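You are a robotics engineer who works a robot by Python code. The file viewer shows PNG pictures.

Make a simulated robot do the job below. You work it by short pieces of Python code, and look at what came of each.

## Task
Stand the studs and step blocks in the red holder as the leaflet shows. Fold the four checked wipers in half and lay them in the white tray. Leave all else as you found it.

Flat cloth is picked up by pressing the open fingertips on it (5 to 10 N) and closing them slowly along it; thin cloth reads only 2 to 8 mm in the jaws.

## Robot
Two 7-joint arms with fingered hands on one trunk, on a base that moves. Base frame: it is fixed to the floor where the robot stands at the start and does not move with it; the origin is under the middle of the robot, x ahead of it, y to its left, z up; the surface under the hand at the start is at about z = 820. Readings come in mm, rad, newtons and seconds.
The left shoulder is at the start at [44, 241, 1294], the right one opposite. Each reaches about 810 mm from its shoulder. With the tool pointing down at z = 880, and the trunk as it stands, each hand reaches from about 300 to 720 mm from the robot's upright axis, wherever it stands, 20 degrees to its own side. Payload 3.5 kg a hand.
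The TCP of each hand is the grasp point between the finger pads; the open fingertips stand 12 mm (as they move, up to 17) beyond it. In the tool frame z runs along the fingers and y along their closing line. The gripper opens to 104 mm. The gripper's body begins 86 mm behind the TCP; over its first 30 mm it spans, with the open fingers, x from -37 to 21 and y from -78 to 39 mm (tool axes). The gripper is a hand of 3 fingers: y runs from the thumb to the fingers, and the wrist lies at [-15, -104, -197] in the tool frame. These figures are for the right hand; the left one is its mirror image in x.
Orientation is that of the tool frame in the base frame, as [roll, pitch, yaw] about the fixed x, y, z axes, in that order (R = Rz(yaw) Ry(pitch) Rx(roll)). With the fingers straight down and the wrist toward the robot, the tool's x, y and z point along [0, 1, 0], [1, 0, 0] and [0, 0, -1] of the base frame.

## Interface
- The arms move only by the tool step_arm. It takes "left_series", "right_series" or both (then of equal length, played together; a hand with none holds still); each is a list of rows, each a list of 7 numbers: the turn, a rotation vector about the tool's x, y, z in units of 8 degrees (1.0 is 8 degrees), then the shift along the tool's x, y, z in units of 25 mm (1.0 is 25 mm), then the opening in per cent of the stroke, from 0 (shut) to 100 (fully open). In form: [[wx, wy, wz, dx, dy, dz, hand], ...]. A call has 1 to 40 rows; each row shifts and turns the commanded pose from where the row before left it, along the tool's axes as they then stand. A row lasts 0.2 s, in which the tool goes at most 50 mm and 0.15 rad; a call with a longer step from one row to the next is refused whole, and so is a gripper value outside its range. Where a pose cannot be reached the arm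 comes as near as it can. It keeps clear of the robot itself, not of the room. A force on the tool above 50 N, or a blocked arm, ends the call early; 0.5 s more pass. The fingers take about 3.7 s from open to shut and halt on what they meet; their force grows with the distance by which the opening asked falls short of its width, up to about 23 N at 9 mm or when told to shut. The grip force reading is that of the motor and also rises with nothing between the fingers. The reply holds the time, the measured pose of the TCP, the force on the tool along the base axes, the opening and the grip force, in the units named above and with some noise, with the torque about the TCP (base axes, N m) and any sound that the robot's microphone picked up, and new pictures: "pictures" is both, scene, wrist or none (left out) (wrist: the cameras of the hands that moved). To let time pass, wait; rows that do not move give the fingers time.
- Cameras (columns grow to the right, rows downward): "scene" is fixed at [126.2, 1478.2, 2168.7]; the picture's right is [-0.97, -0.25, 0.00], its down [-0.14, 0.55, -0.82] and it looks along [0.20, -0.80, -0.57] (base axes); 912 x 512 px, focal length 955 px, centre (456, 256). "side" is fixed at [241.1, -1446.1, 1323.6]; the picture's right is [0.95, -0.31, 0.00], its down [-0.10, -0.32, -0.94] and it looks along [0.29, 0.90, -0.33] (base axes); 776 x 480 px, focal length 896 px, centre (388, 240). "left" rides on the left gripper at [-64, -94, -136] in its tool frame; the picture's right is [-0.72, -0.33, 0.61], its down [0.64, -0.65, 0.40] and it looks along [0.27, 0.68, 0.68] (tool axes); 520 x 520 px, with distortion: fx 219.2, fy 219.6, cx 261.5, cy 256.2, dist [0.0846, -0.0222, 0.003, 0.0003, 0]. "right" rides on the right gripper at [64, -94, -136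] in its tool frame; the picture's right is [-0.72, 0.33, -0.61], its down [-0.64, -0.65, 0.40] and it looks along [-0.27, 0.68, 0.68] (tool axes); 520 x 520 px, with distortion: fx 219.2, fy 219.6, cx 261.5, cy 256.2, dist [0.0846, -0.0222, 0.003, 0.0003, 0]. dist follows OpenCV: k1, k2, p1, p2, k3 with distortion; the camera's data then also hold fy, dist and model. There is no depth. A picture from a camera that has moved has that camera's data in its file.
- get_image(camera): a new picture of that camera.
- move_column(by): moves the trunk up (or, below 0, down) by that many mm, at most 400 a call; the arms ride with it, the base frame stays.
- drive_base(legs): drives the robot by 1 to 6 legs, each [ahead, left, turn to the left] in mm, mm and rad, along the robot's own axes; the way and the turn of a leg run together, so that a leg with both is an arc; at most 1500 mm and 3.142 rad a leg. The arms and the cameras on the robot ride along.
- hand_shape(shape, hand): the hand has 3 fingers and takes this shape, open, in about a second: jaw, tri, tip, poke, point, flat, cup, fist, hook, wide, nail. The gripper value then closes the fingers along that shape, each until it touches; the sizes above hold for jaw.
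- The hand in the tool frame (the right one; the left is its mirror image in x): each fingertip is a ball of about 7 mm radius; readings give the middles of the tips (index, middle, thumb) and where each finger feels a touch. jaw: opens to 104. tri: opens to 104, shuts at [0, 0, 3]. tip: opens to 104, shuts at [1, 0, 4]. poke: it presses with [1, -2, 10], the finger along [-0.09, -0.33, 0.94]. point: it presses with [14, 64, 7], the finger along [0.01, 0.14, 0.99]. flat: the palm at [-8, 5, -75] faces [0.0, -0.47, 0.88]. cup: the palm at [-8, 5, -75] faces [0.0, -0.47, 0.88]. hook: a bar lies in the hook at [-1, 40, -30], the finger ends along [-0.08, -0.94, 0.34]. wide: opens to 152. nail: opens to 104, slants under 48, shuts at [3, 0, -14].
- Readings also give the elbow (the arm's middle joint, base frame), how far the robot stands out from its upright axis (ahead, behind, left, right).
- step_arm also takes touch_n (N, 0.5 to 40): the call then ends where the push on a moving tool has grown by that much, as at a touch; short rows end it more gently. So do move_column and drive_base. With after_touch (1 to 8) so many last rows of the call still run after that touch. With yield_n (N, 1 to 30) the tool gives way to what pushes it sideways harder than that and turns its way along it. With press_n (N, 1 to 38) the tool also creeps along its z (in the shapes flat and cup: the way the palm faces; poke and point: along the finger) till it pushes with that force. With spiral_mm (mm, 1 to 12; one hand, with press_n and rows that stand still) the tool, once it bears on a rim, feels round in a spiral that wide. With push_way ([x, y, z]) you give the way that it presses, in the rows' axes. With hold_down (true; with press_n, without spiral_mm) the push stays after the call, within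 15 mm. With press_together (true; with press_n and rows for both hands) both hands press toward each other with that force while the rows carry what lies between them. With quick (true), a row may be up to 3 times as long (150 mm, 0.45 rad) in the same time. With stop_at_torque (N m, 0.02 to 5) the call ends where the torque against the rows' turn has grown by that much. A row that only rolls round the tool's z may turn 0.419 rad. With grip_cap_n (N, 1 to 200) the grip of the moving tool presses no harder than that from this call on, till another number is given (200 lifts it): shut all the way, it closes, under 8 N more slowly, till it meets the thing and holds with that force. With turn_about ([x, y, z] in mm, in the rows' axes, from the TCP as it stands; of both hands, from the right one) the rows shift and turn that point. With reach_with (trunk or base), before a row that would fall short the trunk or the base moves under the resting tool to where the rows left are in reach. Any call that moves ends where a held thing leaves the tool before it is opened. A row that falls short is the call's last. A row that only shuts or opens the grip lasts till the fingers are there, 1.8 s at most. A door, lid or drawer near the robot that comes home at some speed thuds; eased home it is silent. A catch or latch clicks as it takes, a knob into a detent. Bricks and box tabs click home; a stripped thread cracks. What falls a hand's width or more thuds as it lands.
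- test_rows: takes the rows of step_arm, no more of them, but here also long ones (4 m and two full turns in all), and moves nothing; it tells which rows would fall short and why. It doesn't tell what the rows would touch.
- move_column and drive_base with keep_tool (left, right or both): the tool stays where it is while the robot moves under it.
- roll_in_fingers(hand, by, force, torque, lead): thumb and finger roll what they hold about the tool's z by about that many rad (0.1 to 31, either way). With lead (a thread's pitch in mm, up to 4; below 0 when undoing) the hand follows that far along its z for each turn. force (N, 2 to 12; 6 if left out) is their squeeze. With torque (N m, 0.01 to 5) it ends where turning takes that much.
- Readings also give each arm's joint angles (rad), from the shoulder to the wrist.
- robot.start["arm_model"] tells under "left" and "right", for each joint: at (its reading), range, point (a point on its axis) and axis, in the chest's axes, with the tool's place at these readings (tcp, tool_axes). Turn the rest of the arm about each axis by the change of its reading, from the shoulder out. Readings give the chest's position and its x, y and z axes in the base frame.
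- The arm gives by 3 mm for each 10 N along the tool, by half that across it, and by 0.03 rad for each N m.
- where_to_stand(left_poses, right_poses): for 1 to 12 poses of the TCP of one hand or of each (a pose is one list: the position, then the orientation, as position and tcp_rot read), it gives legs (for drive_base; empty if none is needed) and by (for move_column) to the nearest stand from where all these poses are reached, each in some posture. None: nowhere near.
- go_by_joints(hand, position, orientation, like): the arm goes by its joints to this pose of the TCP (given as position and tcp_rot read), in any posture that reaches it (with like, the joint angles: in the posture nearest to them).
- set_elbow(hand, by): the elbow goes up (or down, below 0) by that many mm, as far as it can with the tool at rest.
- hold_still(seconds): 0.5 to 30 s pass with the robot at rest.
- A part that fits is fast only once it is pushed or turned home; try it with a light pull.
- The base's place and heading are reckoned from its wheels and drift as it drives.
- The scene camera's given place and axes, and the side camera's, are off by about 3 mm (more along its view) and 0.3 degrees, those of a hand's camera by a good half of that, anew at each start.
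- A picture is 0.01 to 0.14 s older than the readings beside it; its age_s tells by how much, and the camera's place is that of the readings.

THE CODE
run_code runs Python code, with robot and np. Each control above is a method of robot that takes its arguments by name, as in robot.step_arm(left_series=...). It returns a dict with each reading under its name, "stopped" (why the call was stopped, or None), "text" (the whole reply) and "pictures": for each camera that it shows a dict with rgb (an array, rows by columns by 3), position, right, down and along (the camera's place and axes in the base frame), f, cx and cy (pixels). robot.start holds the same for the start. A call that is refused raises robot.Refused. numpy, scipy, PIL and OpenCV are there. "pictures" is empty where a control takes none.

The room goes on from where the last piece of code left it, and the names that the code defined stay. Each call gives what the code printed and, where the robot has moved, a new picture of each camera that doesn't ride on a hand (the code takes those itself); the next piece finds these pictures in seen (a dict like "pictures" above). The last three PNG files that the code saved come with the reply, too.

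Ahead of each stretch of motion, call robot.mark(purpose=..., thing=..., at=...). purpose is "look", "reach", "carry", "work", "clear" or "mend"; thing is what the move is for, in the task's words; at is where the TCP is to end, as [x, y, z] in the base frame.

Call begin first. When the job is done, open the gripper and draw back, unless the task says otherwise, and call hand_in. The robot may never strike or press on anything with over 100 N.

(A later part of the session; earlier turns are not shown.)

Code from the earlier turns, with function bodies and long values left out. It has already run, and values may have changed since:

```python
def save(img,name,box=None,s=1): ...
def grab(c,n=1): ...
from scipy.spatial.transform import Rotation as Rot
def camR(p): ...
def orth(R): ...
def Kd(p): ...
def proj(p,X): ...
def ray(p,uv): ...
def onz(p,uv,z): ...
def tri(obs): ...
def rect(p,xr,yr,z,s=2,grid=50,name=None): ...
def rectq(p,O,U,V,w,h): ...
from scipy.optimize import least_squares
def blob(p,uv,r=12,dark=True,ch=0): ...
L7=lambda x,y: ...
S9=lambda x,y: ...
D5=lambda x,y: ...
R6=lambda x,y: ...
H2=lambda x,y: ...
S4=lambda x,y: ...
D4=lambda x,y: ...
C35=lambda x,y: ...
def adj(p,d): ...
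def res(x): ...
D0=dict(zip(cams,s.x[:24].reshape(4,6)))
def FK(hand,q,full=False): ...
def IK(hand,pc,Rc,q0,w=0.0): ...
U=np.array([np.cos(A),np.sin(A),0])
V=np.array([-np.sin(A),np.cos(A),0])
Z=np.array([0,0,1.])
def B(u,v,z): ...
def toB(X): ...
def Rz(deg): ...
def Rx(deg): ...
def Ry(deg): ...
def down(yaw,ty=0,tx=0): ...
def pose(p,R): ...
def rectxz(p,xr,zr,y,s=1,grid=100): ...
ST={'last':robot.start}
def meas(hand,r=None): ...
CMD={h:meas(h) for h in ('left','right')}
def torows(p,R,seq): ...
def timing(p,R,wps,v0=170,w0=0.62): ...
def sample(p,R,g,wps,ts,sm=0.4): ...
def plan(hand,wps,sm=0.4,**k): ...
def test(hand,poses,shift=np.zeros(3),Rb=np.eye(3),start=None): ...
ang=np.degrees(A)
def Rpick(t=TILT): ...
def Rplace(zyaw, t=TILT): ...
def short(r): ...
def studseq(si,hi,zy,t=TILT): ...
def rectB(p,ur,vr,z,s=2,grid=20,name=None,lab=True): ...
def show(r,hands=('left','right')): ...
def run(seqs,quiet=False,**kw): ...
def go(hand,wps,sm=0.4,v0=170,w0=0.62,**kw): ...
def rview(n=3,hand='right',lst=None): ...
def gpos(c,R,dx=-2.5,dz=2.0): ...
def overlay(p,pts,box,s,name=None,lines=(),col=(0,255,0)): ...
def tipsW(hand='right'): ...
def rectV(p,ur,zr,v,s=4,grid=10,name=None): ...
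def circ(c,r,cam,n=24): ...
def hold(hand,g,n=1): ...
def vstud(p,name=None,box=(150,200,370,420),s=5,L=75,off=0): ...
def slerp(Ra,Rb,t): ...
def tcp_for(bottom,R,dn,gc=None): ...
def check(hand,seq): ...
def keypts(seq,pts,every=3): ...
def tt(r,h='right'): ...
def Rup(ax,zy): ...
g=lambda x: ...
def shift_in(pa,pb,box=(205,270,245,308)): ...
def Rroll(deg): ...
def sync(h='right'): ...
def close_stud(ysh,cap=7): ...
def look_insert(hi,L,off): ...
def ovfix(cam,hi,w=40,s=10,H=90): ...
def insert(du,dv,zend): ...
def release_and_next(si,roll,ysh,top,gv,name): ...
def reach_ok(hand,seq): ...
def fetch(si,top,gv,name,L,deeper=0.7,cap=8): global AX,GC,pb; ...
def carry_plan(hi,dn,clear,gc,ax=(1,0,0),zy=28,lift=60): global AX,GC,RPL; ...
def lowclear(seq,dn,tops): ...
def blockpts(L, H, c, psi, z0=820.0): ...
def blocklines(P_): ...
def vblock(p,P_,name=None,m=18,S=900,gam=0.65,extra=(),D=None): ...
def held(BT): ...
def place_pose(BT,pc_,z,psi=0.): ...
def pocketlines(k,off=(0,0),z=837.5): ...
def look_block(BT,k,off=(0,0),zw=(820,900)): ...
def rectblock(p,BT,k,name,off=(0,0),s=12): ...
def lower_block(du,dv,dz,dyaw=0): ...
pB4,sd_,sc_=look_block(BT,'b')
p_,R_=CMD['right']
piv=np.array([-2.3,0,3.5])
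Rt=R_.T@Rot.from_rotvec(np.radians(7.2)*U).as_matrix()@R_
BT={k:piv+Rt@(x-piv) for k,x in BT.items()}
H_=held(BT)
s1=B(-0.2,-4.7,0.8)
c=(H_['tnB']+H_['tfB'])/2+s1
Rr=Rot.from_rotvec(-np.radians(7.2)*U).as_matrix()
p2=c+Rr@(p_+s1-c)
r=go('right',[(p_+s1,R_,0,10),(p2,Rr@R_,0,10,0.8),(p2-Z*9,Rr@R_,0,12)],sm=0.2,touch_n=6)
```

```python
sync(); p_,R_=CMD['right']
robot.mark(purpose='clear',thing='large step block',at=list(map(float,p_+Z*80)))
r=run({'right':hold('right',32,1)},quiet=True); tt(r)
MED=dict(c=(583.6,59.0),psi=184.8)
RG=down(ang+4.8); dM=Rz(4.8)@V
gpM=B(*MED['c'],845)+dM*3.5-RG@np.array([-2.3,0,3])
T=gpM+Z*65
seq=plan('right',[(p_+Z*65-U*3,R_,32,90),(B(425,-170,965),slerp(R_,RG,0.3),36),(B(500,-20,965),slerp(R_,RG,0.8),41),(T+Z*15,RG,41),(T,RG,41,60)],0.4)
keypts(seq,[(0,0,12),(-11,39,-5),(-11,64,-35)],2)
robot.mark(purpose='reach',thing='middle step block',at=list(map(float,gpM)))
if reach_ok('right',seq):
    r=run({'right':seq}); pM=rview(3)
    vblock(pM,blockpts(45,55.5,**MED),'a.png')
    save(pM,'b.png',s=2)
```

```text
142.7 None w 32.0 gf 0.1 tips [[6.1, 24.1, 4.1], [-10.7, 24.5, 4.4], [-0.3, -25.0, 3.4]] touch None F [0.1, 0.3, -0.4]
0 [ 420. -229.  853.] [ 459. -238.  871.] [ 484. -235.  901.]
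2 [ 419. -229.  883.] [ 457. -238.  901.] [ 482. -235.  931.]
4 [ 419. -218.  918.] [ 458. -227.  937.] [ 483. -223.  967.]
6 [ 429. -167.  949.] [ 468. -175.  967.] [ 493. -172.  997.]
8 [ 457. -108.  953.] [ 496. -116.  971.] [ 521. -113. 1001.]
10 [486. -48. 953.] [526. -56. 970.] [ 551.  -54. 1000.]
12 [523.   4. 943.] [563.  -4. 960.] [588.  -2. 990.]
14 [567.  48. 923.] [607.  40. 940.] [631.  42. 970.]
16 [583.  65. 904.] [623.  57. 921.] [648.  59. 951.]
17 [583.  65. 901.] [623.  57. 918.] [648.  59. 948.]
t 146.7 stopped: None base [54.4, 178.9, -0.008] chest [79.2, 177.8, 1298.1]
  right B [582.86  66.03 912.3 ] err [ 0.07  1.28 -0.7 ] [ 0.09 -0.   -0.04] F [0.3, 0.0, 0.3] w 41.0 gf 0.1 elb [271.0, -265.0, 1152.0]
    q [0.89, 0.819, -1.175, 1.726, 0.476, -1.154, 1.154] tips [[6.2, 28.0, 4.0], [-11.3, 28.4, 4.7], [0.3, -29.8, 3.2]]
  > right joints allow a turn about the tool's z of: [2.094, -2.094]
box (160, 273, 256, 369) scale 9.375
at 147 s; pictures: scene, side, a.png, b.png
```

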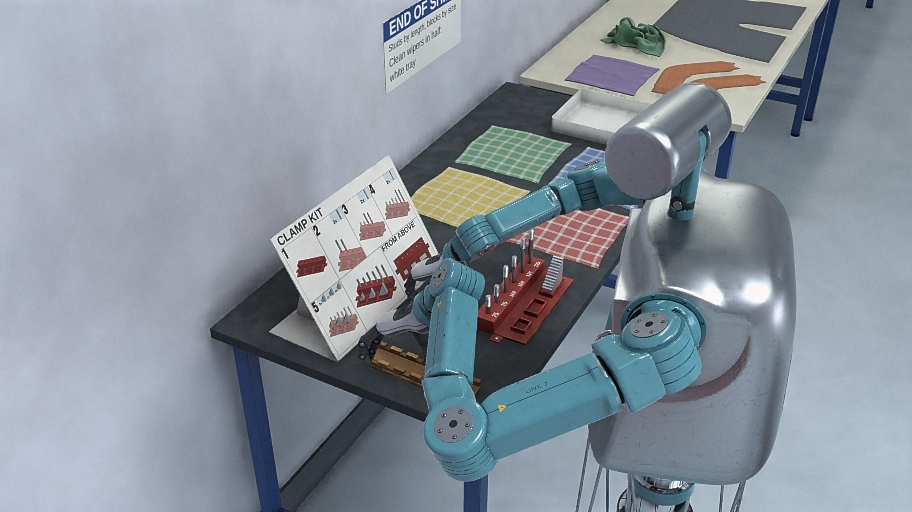

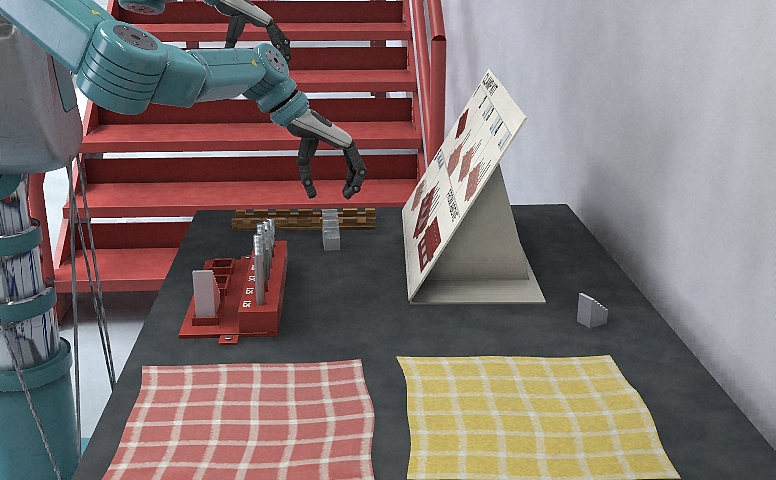

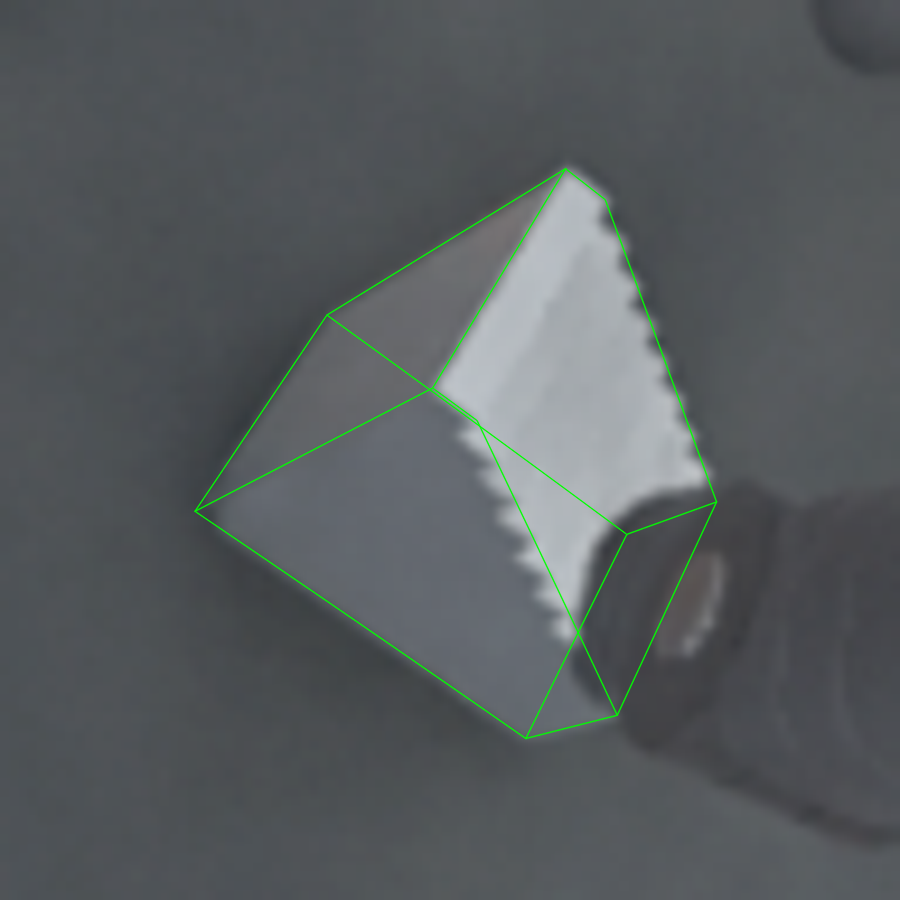

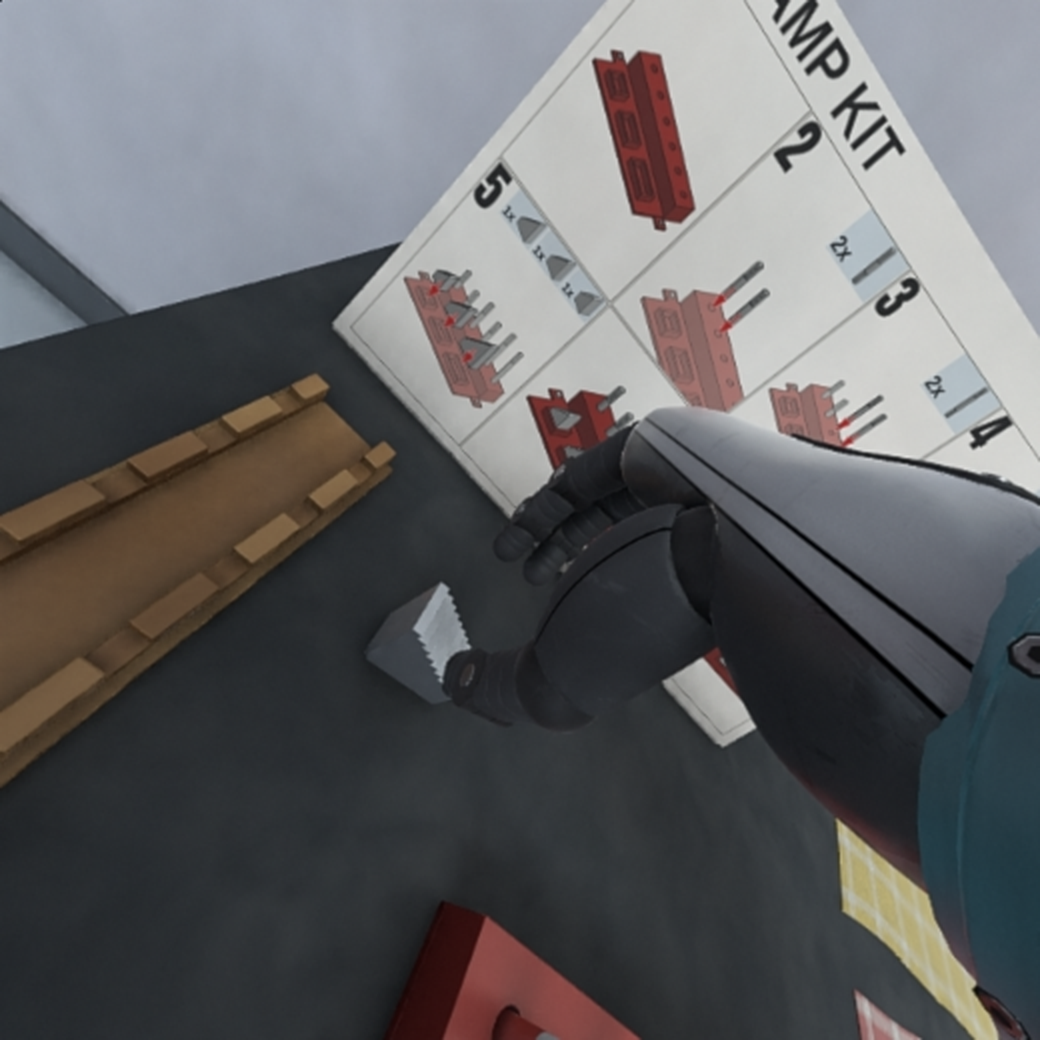

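```python
sync(); gp=gpM+Z*1
r=go('right',[(gp+Z*25,RG,41,100),(gp,RG,41,50)],sm=0.4)
r=run({'right':hold('right',0,4)},quiet=True,grip_cap_n=18); tt(r)
pM2=rview(3)
vblock(pM2,blockpts(45,55.5,**MED),'a.png')
sync(); p_,R_=CMD['right']
MT={k:R_.T@(X-p_) for k,X in blockpts(45,55.5,**MED).items()}
PK={'s':(418.6,-58.9,32.2),'m':(418.6,-133.8,47.2),'b':(418.6,-224.2,62.2)}
T,RT=place_pose(MT,PK['m'],843)
print(toB(T),np.degrees(np.arctan2(RT[1,1],RT[0,1]))-ang)
wps=[(p_+Z*15,R_,0,50),(p_+Z*70,Rz(8)@R_,0,120),(B(500,60,945),Rz(65)@R_,0),(B(425,-30,950),Rz(130)@R_,0),(B(toB(T)[0],toB(T)[1],935),RT,0),(T+Z*20,RT,0,100),(T,RT,0,50)]
seq=plan('right',wps,0.5,w0=0.62); print(len(seq)); print(reach_ok('right',seq))
keypts(seq,[(0,0,0),MT['lfB'],MT['tnB'],(-11,60,-35),(0,-45,-50),(64,-94,-136)],2)
```

```text
t 148.5 stopped: None base [54.4, 178.9, -0.008] chest [79.5, 177.8, 1296.7]
  right B [583.33  64.19 848.8 ] err [ 0.07 -0.62 -0.2 ] [0.09 0.   0.08] F [0.1, -0.3, 0.0] w 41.0 gf 0.0 elb [269.0, -250.0, 1128.0]
    q [0.82, 0.756, -1.225, 1.566, 0.38, -1.007, 1.194] tips [[6.2, 28.0, 4.0], [-11.3, 28.4, 4.7], [0.3, -29.8, 3.2]]
  > right joints allow a turn about the tool's z of: [1.92, -0.698]
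150.5 None w 19.8 gf 18.0 tips [[6.2, 15.5, 4.2], [-11.9, 16.5, 3.1], [0.2, -19.2, 3.1]] touch [[5.9, 10.8, 4.7], [-11.1, 12.0, 2.7], [-0.4, -14.4, 3.1]] F [0.6, -0.8, 0.4]
box (184, 245, 298, 359) scale 7.894736842105263
[ 418.53 -138.98  871.5 ] 179.92138709782844
35
True
0 [583.  64. 851.] [573.  36. 822.] [594.  82. 822.] [644.  58. 886.] [538.  60. 901.] [485. 120. 987.]
2 [583.  64. 871.] [574.  35. 843.] [594.  83. 843.] [644.  60. 906.] [539.  59. 922.] [ 483.  118. 1008.]
4 [581.  64. 910.] [575.  34. 881.] [589.  84. 881.] [642.  67. 944.] [537.  54. 960.] [ 475.  105. 1046.]
6 [565.  63. 924.] [565.  33. 896.] [569.  84. 896.] [624.  79. 959.] [524.  44. 974.] [ 453.   81. 1061.]
8 [545.  62. 931.] [552.  33. 902.] [543.  84. 902.] [598.  92. 966.] [510.  34. 981.] [ 432.   53. 1067.]
10 [525.  61. 937.] [539.  35. 909.] [518.  82. 909.] [570. 103. 972.] [497.  25. 987.] [ 417.   25. 1073.]
12 [505.  59. 943.] [525.  36. 915.] [494.  77. 915.] [539. 110. 978.] [487.  18. 993.] [ 409.   -2. 1079.]
14 [488.  45. 946.] [513.  28. 917.] [473.  60. 917.] [508. 103. 981.] [480.   1. 996.] [ 409.  -37. 1082.]
16 [472.  26. 947.] [500.  16. 918.] [454.  37. 918.] [478.  87. 982.] [475. -19. 997.] [ 415.  -72. 1083.]
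18 [456.   7. 948.] [486.   4. 919.] [435.  13. 919.] [448.  67. 983.] [470. -36. 998.] [ 424. -102. 1084.]
20 [440. -12. 949.] [470.  -8. 921.] [419. -11. 921.] [418.  45. 984.] [464. -50. 999.] [ 435. -126. 1085.]
22 [427. -34. 949.] [455. -23. 920.] [406. -38. 920.] [392.  16. 984.] [459. -65. 999.] [ 449. -145. 1085.]
24 [423. -65. 945.] [448. -48. 917.] [403. -74. 917.] [377. -25. 980.] [462. -88. 995.] [ 471. -168. 1081.]
26 [421. -98. 941.] [441. -76. 912.] [ 404. -111.  912.] [367. -70. 975.] [ 464. -111.  991.] [ 492. -187. 1077.]
28 [ 419. -129.  933.] [ 434. -102.  905.] [ 405. -146.  905.] [ 360. -114.  968.] [ 464. -132.  984.] [ 508. -200. 1070.]
30 [ 419. -139.  906.] [ 431. -111.  877.] [ 406. -156.  877.] [ 358. -128.  940.] [ 463. -139.  956.] [ 512. -203. 1042.]
32 [ 419. -139.  879.] [ 431. -111.  851.] [ 406. -156.  851.] [ 358. -128.  914.] [ 463. -139.  929.] [ 512. -203. 1016.]
34 [ 419. -139.  872.] [ 431. -111.  843.] [ 406. -156.  843.] [ 358. -128.  906.] [ 463. -139.  922.] [ 512. -203. 1008.]
at 151 s; pictures: scene, side, a.png
```

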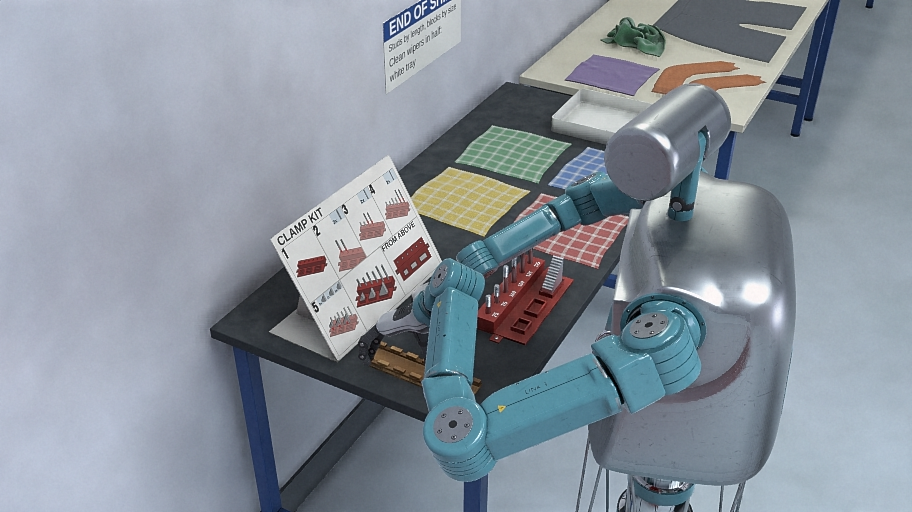

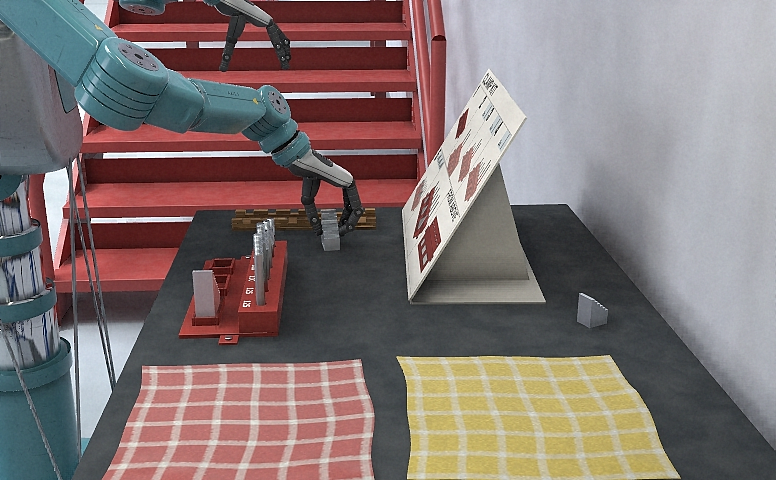

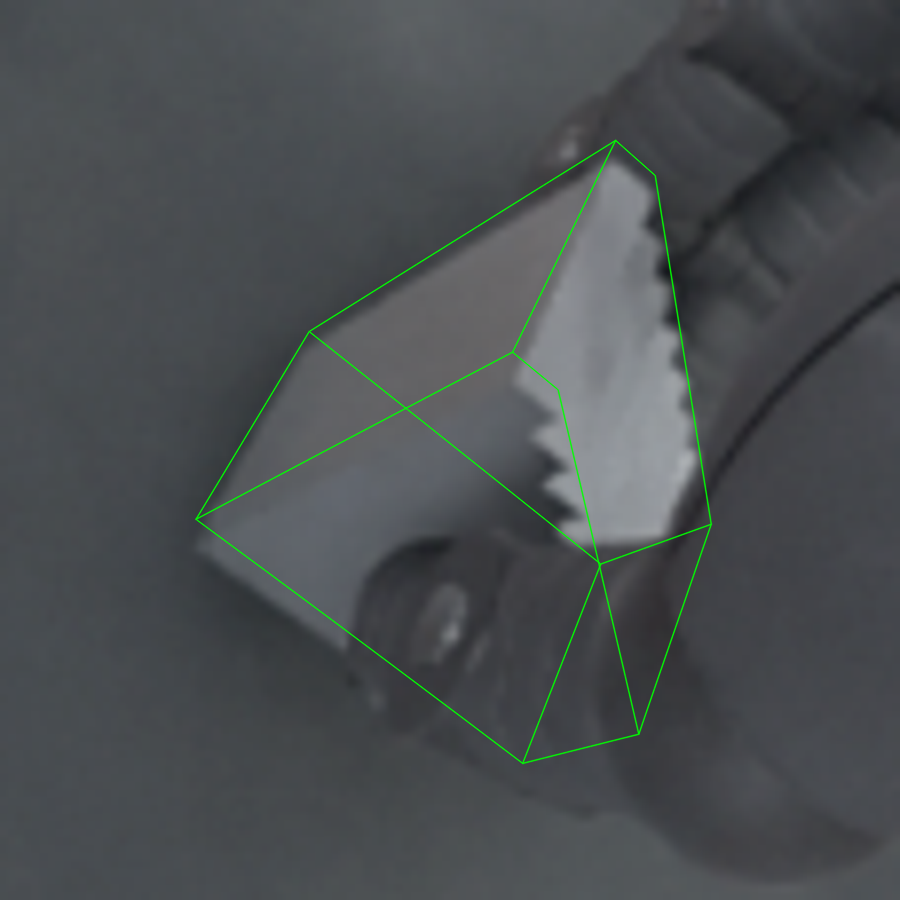

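```python
def fitblock(p,BT,picks,box,s,sig=(2,2,1.0,1.5,2.0,3.0)):
    q=adj(p,D0['right']); tp,R=p['tcp']; c=np.array([-2.3,0,3.5])
    def mv(x): 
        Rr=Rot.from_rotvec(np.radians(x[3:])).as_matrix(); return {k:c+Rr@(v-c)+x[:3] for k,v in BT.items()}
    def f(x):
        M=mv(x); r=[(proj(q,tp+R@M[k])-(np.array(box[:2])+np.array(uv)/s))/0.4 for k,uv in picks.items()]
        return np.r_[np.concatenate(r),x/np.array(sig)]
    s_=least_squares(f,np.zeros(6)); print('fit',s_.x,'res',s_.fun[:-6]*0.4); return mv(s_.x)
MT=fitblock(pM2,MT,{'tnT':(611,160),'tfT':(513,382),'tfB':(196,549),'snT':(652,192)},(184,245),7.895,sig=(1.5,2.5,0.5,1,0.7,3))
vblock(pM2,held(MT),'a.png')
T,RT=place_pose(MT,PK['m'],843)
print(toB(T),np.degrees(np.arctan2(RT[1,1],RT[0,1]))-ang,RT[:,2])
```

```text
fit [-1.   -1.67 -0.11  0.27 -0.3  -1.83] res [-0.07 -0.04  0.13 -0.04 -0.03 -0.17 -0.11  0.2 ]
box (184, 247, 298, 361) scale 7.894736842105263
[ 416.77 -139.9   871.41] 178.08853604396032 [-0. -0. -1.]
at 151 s; pictures: a.png
```

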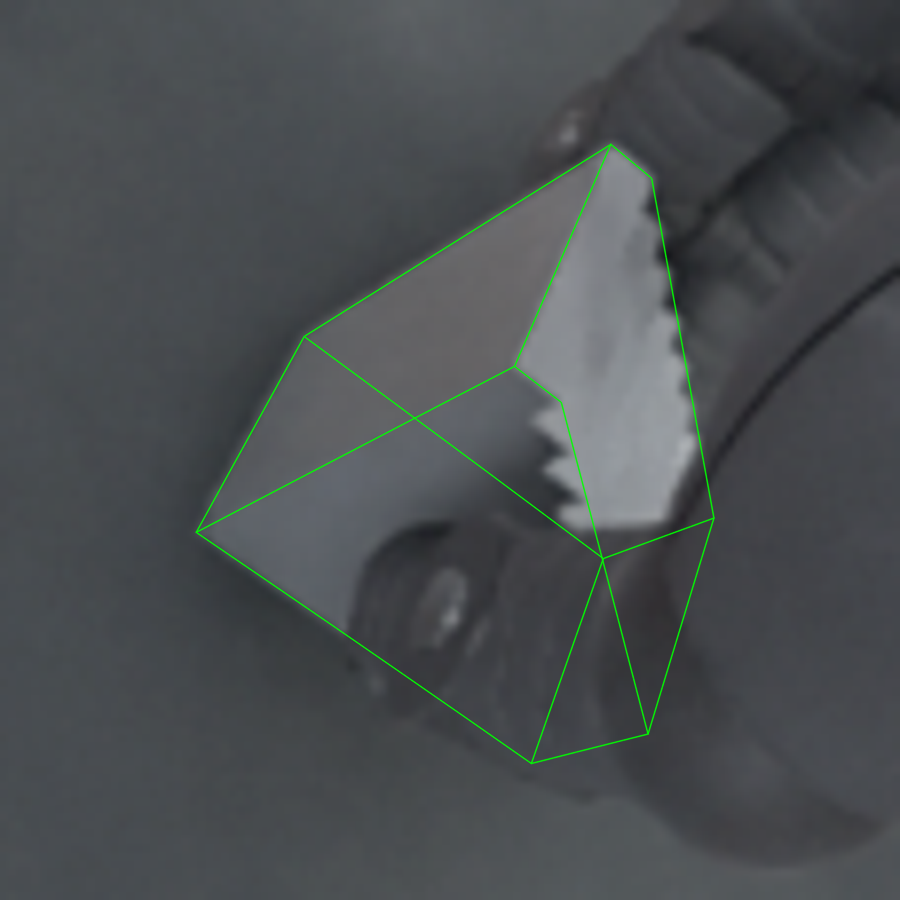

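```python
wps=[(p_+Z*15,R_,0,50),(p_+Z*70,Rz(8)@R_,0,120),(B(500,60,945),Rz(65)@R_,0),(B(425,-30,950),Rz(130)@R_,0),(B(toB(T)[0],toB(T)[1],935),RT,0),(T+Z*20,RT,0,100),(T,RT,0,50)]
seq=plan('right',wps,0.5,w0=0.62)
robot.mark(purpose='carry',thing='middle step block',at=list(map(float,T-Z*18)))
if reach_ok('right',seq):
    r=run({'right':seq}); tt(r)
    if not r['stopped']: pM3,sd_,sc_=look_block(MT,'m'); rectblock(pM3,MT,'m','b.png')
```

```text
t 157.8 stopped: None base [54.4, 178.9, -0.008] chest [79.4, 177.6, 1297.7]
  right B [ 417.07 -140.16  871.2 ] err [ 0.22 -0.32 -0.21] [ 0.26  0.21 -0.13] F [0.4, -0.5, -2.8] w 19.2 gf 18.0 elb [234.0, -316.0, 1198.0]
    q [0.984, 1.08, -1.414, 1.417, 1.689, -1.648, -2.559] tips [[6.3, 14.9, 4.3], [-9.9, 17.5, 4.0], [0.8, -17.9, 3.0]]
  > right_touch: [[5.7, 10.9, 3.8], [-11.4, 11.8, 4.0], [1.7, -14.2, 2.8]]
  > right joints allow a turn about the tool's z of: [2.094, -0.873]
157.8 None w 19.2 gf 18.0 tips [[6.3, 14.9, 4.3], [-9.9, 17.5, 4.0], [0.8, -17.9, 3.0]] touch [[5.7, 10.9, 3.8], [-11.4, 11.8, 4.0], [1.7, -14.2, 2.8]] F [0.4, -0.5, -2.8]
box (178, 240, 306, 368) scale 7.8125
[[ 406.46 -111.69  842.63]
 [ 431.45 -111.63  842.74]
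 [ 431.56 -156.63  842.92]
 [ 406.56 -156.69  842.8 ]] [ 419.01 -134.16  842.77]
at 158 s; pictures: scene, side, a.png, c.png, b.png
```

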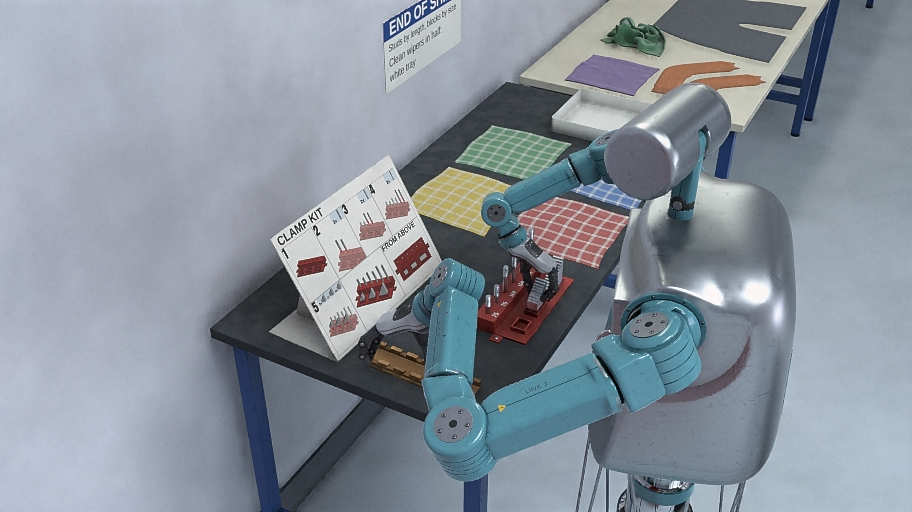

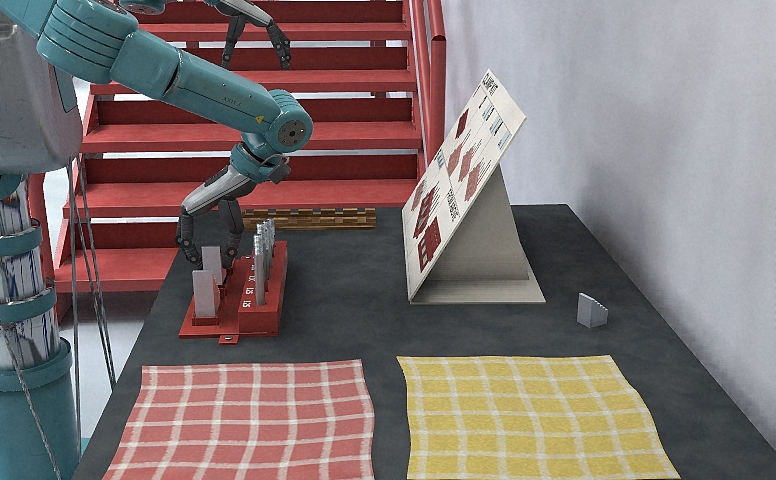

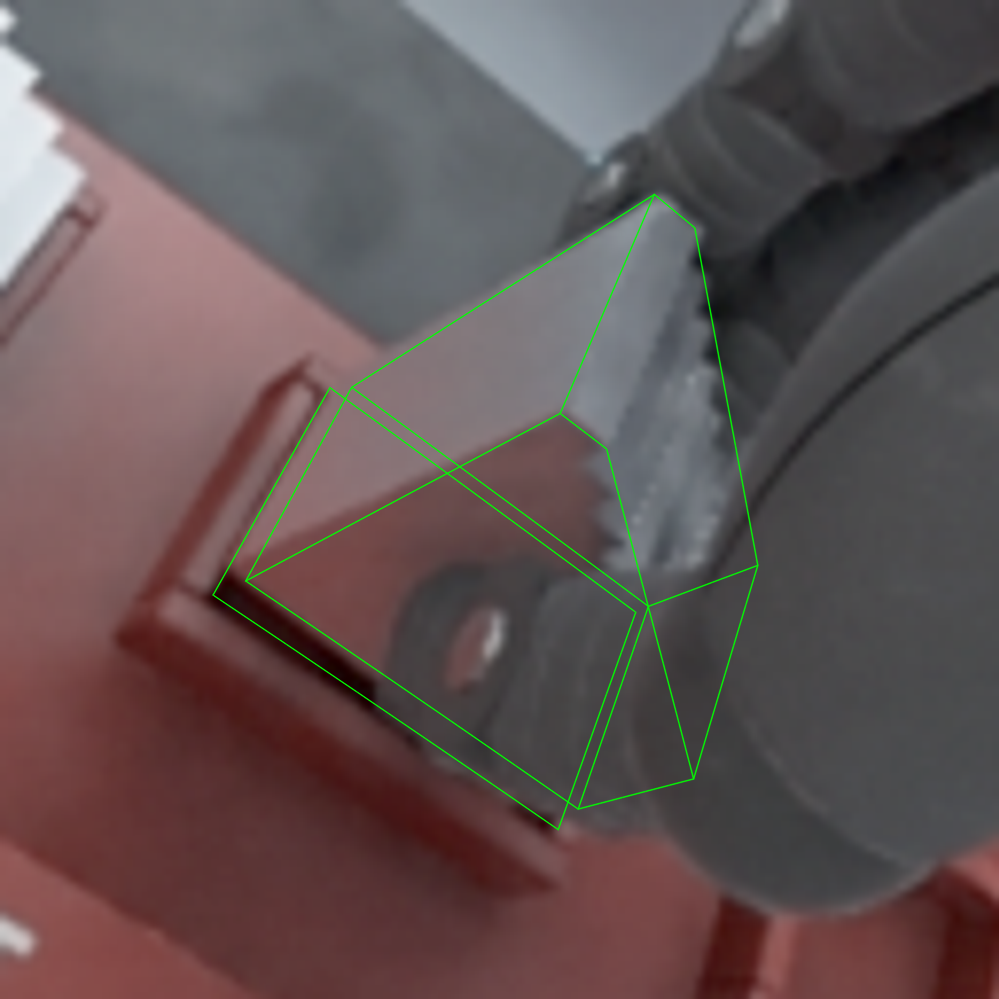

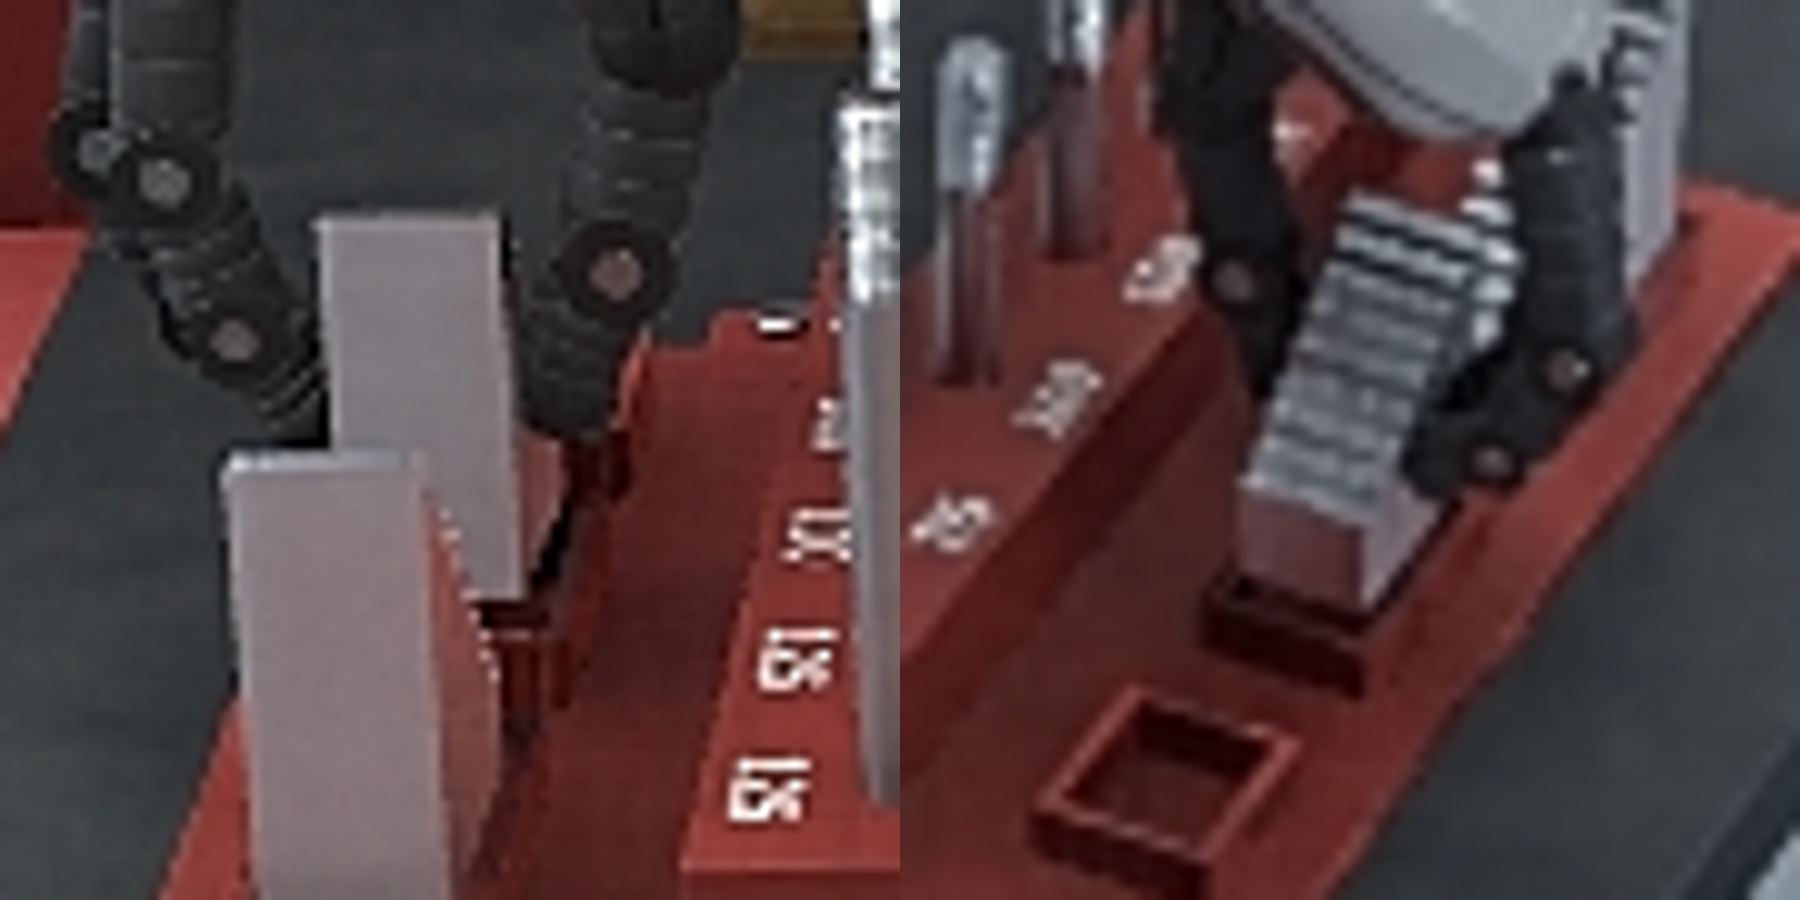

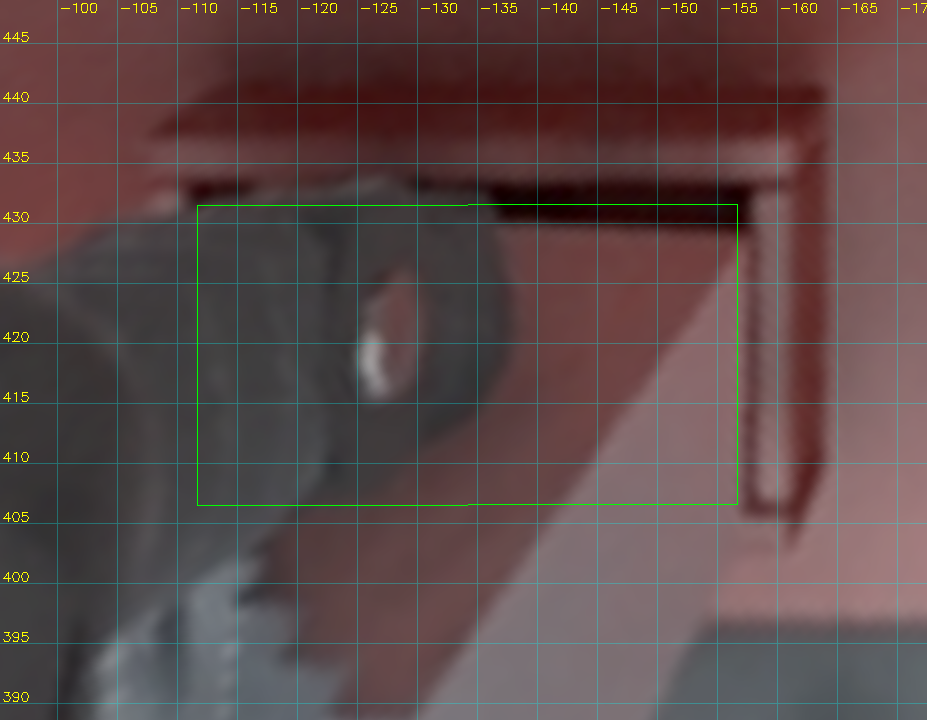

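```python
q=dict(pM3); im=pM3['rgb'].astype(float)
im=np.clip((im-10)/(150-10),0,1)**0.8*255; q['rgb']=im.astype(np.uint8)
save(q,'a.png',(198,258,282,352),12)
```

```text
at 158 s; pictures: a.png
```

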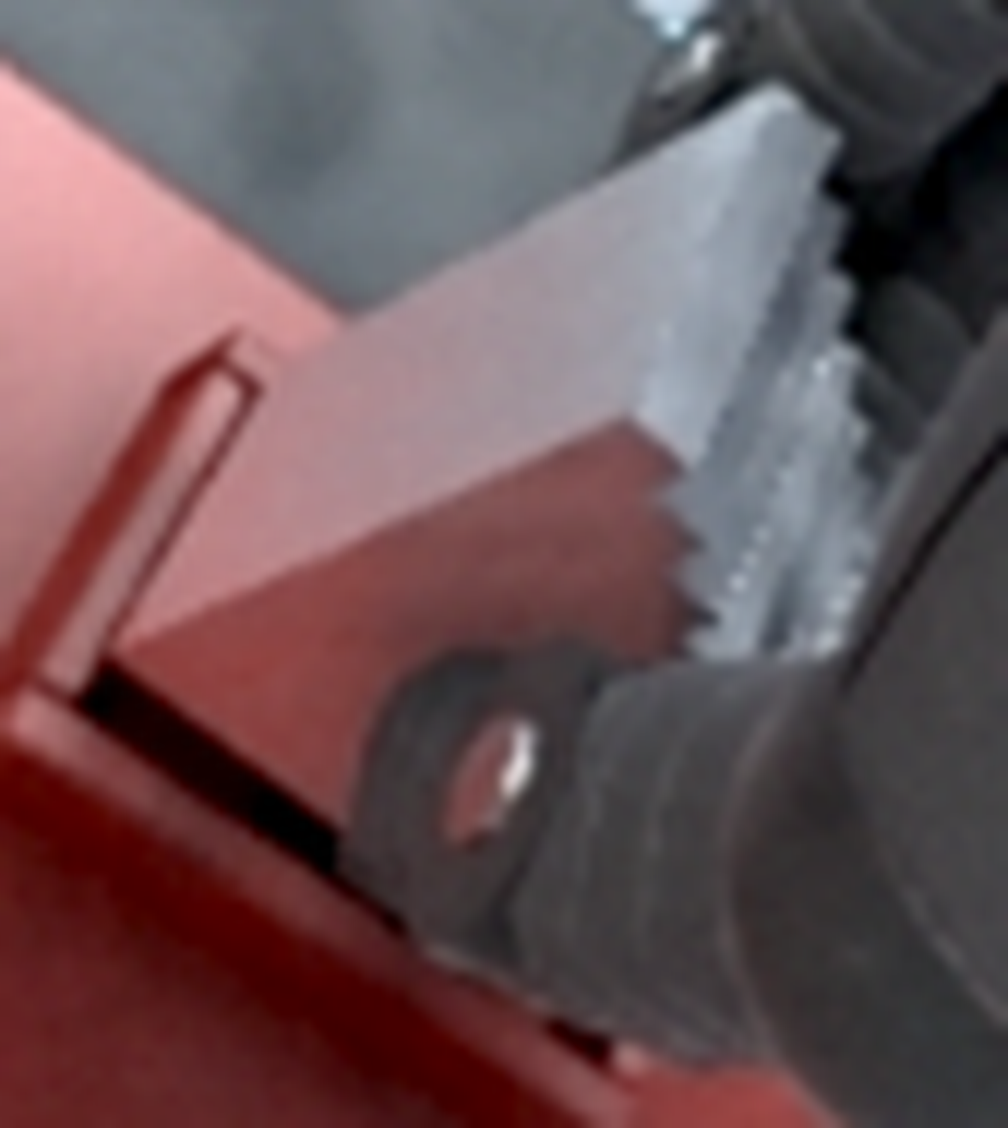

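```python
MT['e']=MT['tfB']+(MT['lfB']-MT['tfB'])*0.42
MT2=fitblock(pM3,{k:v for k,v in MT.items()},{'tnT':(776,82),'snT':(840,135),'tfT':(628,416),'sfT':(695,468),'tfB':(108,652),'tnB':(272,370)},(198,258),12,sig=(2,1.5,1.5,2,4,2))
del MT2['e'], MT['e']
H_=held(MT2); print({k:toB(v) for k,v in H_.items()})
vblock(pM3,H_,'a.png',m=25,S=1000,extra=pocketlines('m',(1.0,-0.5)))
T,RT=place_pose(MT2,(419.6,-134.3),843); p_,R_=meas('right')
print(toB(T-p_),np.degrees(toB(Rot.from_matrix(RT@R_.T).as_rotvec())))
```

```text
fit [ 1.18 -0.64  0.28  0.74  2.74  1.18] res [ 0.02  0.07 -0.41  0.16  0.08 -0.32  0.17  0.15 -0.16  0.4   0.37 -0.5 ]
{'lnB': array([ 407.88, -113.92,  841.  ]), 'lnT': array([ 407.58, -112.88,  860.97]), 'tnB': array([ 407.05, -158.86,  843.34]), 'tnT': array([ 406.2 , -155.96,  898.76]), 'snT': array([ 406.29, -150.97,  898.5 ]), 'lfB': array([ 432.88, -114.37,  841.41]), 'lfT': array([ 432.57, -113.32,  861.38]), 'tfB': array([ 432.04, -159.3 ,  843.75]), 'tfT': array([ 431.19, -156.4 ,  899.16]), 'sfT': array([ 431.28, -151.41,  898.91])}
box (175, 240, 303, 368) scale 7.8125
[0.17 0.77 0.44] [2.98 0.91 1.04]
at 158 s; pictures: a.png
```

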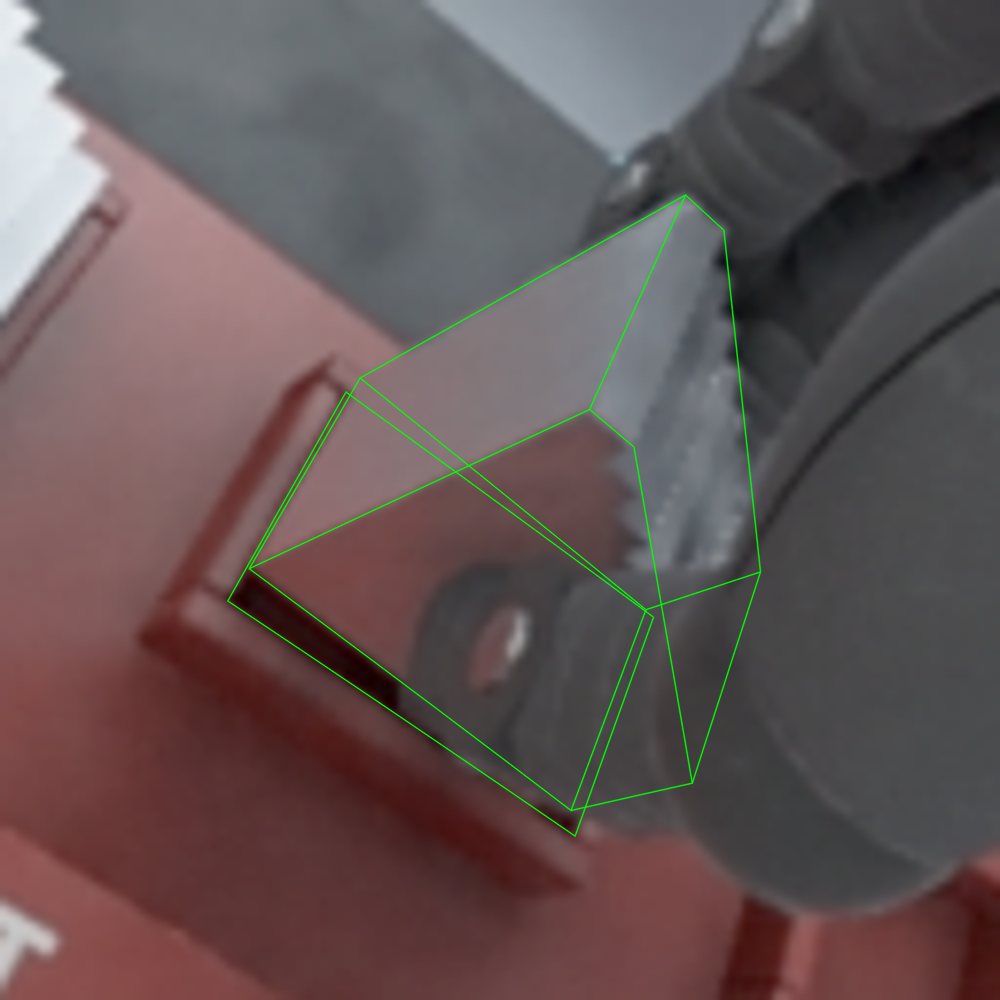

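```python
MT=MT2; sync(); p_,R_=CMD['right']
T,RT=place_pose(MT,(420.0,-134.3),841,psi=-0.3)
r=go('right',[(T,RT,0,10,0.5),(T-Z*18,RT,0,15)],sm=0.2,touch_n=4); tt(r)
print({k:toB(v) for k,v in held(MT).items() if k.endswith('B')})
pM4,sd_,sc_=look_block(MT,'m',(1.0,-0.5))
```

```text
t 160.5 stopped: stopped in row 10 (right hand): the force on the tool changed by as much as was asked; the commanded pose now lies on the row's line, as far along as the tool got base [54.4, 178.9, -0.008] chest [79.3, 177.8, 1297.7]
  right B [ 417.38 -138.95  854.9 ] err [-0.12  0.48  3.26] [-0.11 -0.08  0.26] F [-0.1, -0.3, -1.3] w 19.8 gf 18.0 elb [237.0, -310.0, 1189.0]
    q [0.951, 1.049, -1.407, 1.335, 1.71, -1.628, -2.653] tips [[7.2, 16.5, 4.6], [-11.3, 17.5, 4.2], [-0.2, -18.3, 2.5]]
  > right_touch: [[7.2, 12.3, 4.4], [-11.9, 11.7, 2.7], [0.1, -12.9, 2.9]]
  > right joints allow a turn about the tool's z of: [2.269, -0.698]
  > stopped in row 10 (right hand): the force on the tool changed by as much as was asked; the commanded pose now lies on the row's line, as far along as the tool got
160.5 stopped in row 10 (right hand): the force on the tool changed by as much as was asked; the commanded pose now lies on the row's line, as far along as the tool got w 19.8 gf 18.0 tips [[7.2, 16.5, 4.6], [-11.3, 17.5, 4.2], [-0.2, -18.3, 2.5]] touch [[7.2, 12.3, 4.4], [-11.9, 11.7, 2.7], [0.1, -12.9, 2.9]] F [-0.1, -0.3, -1.3]
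{'lnB': array([ 407.44, -111.22,  826.32]), 'tnB': array([ 407.01, -156.21,  826.26]), 'lfB': array([ 432.44, -111.46,  826.27]), 'tfB': array([ 432.01, -156.46,  826.2 ])}
box (175, 240, 303, 368) scale 7.8125
at 160 s; pictures: scene, side, a.png, c.png
```

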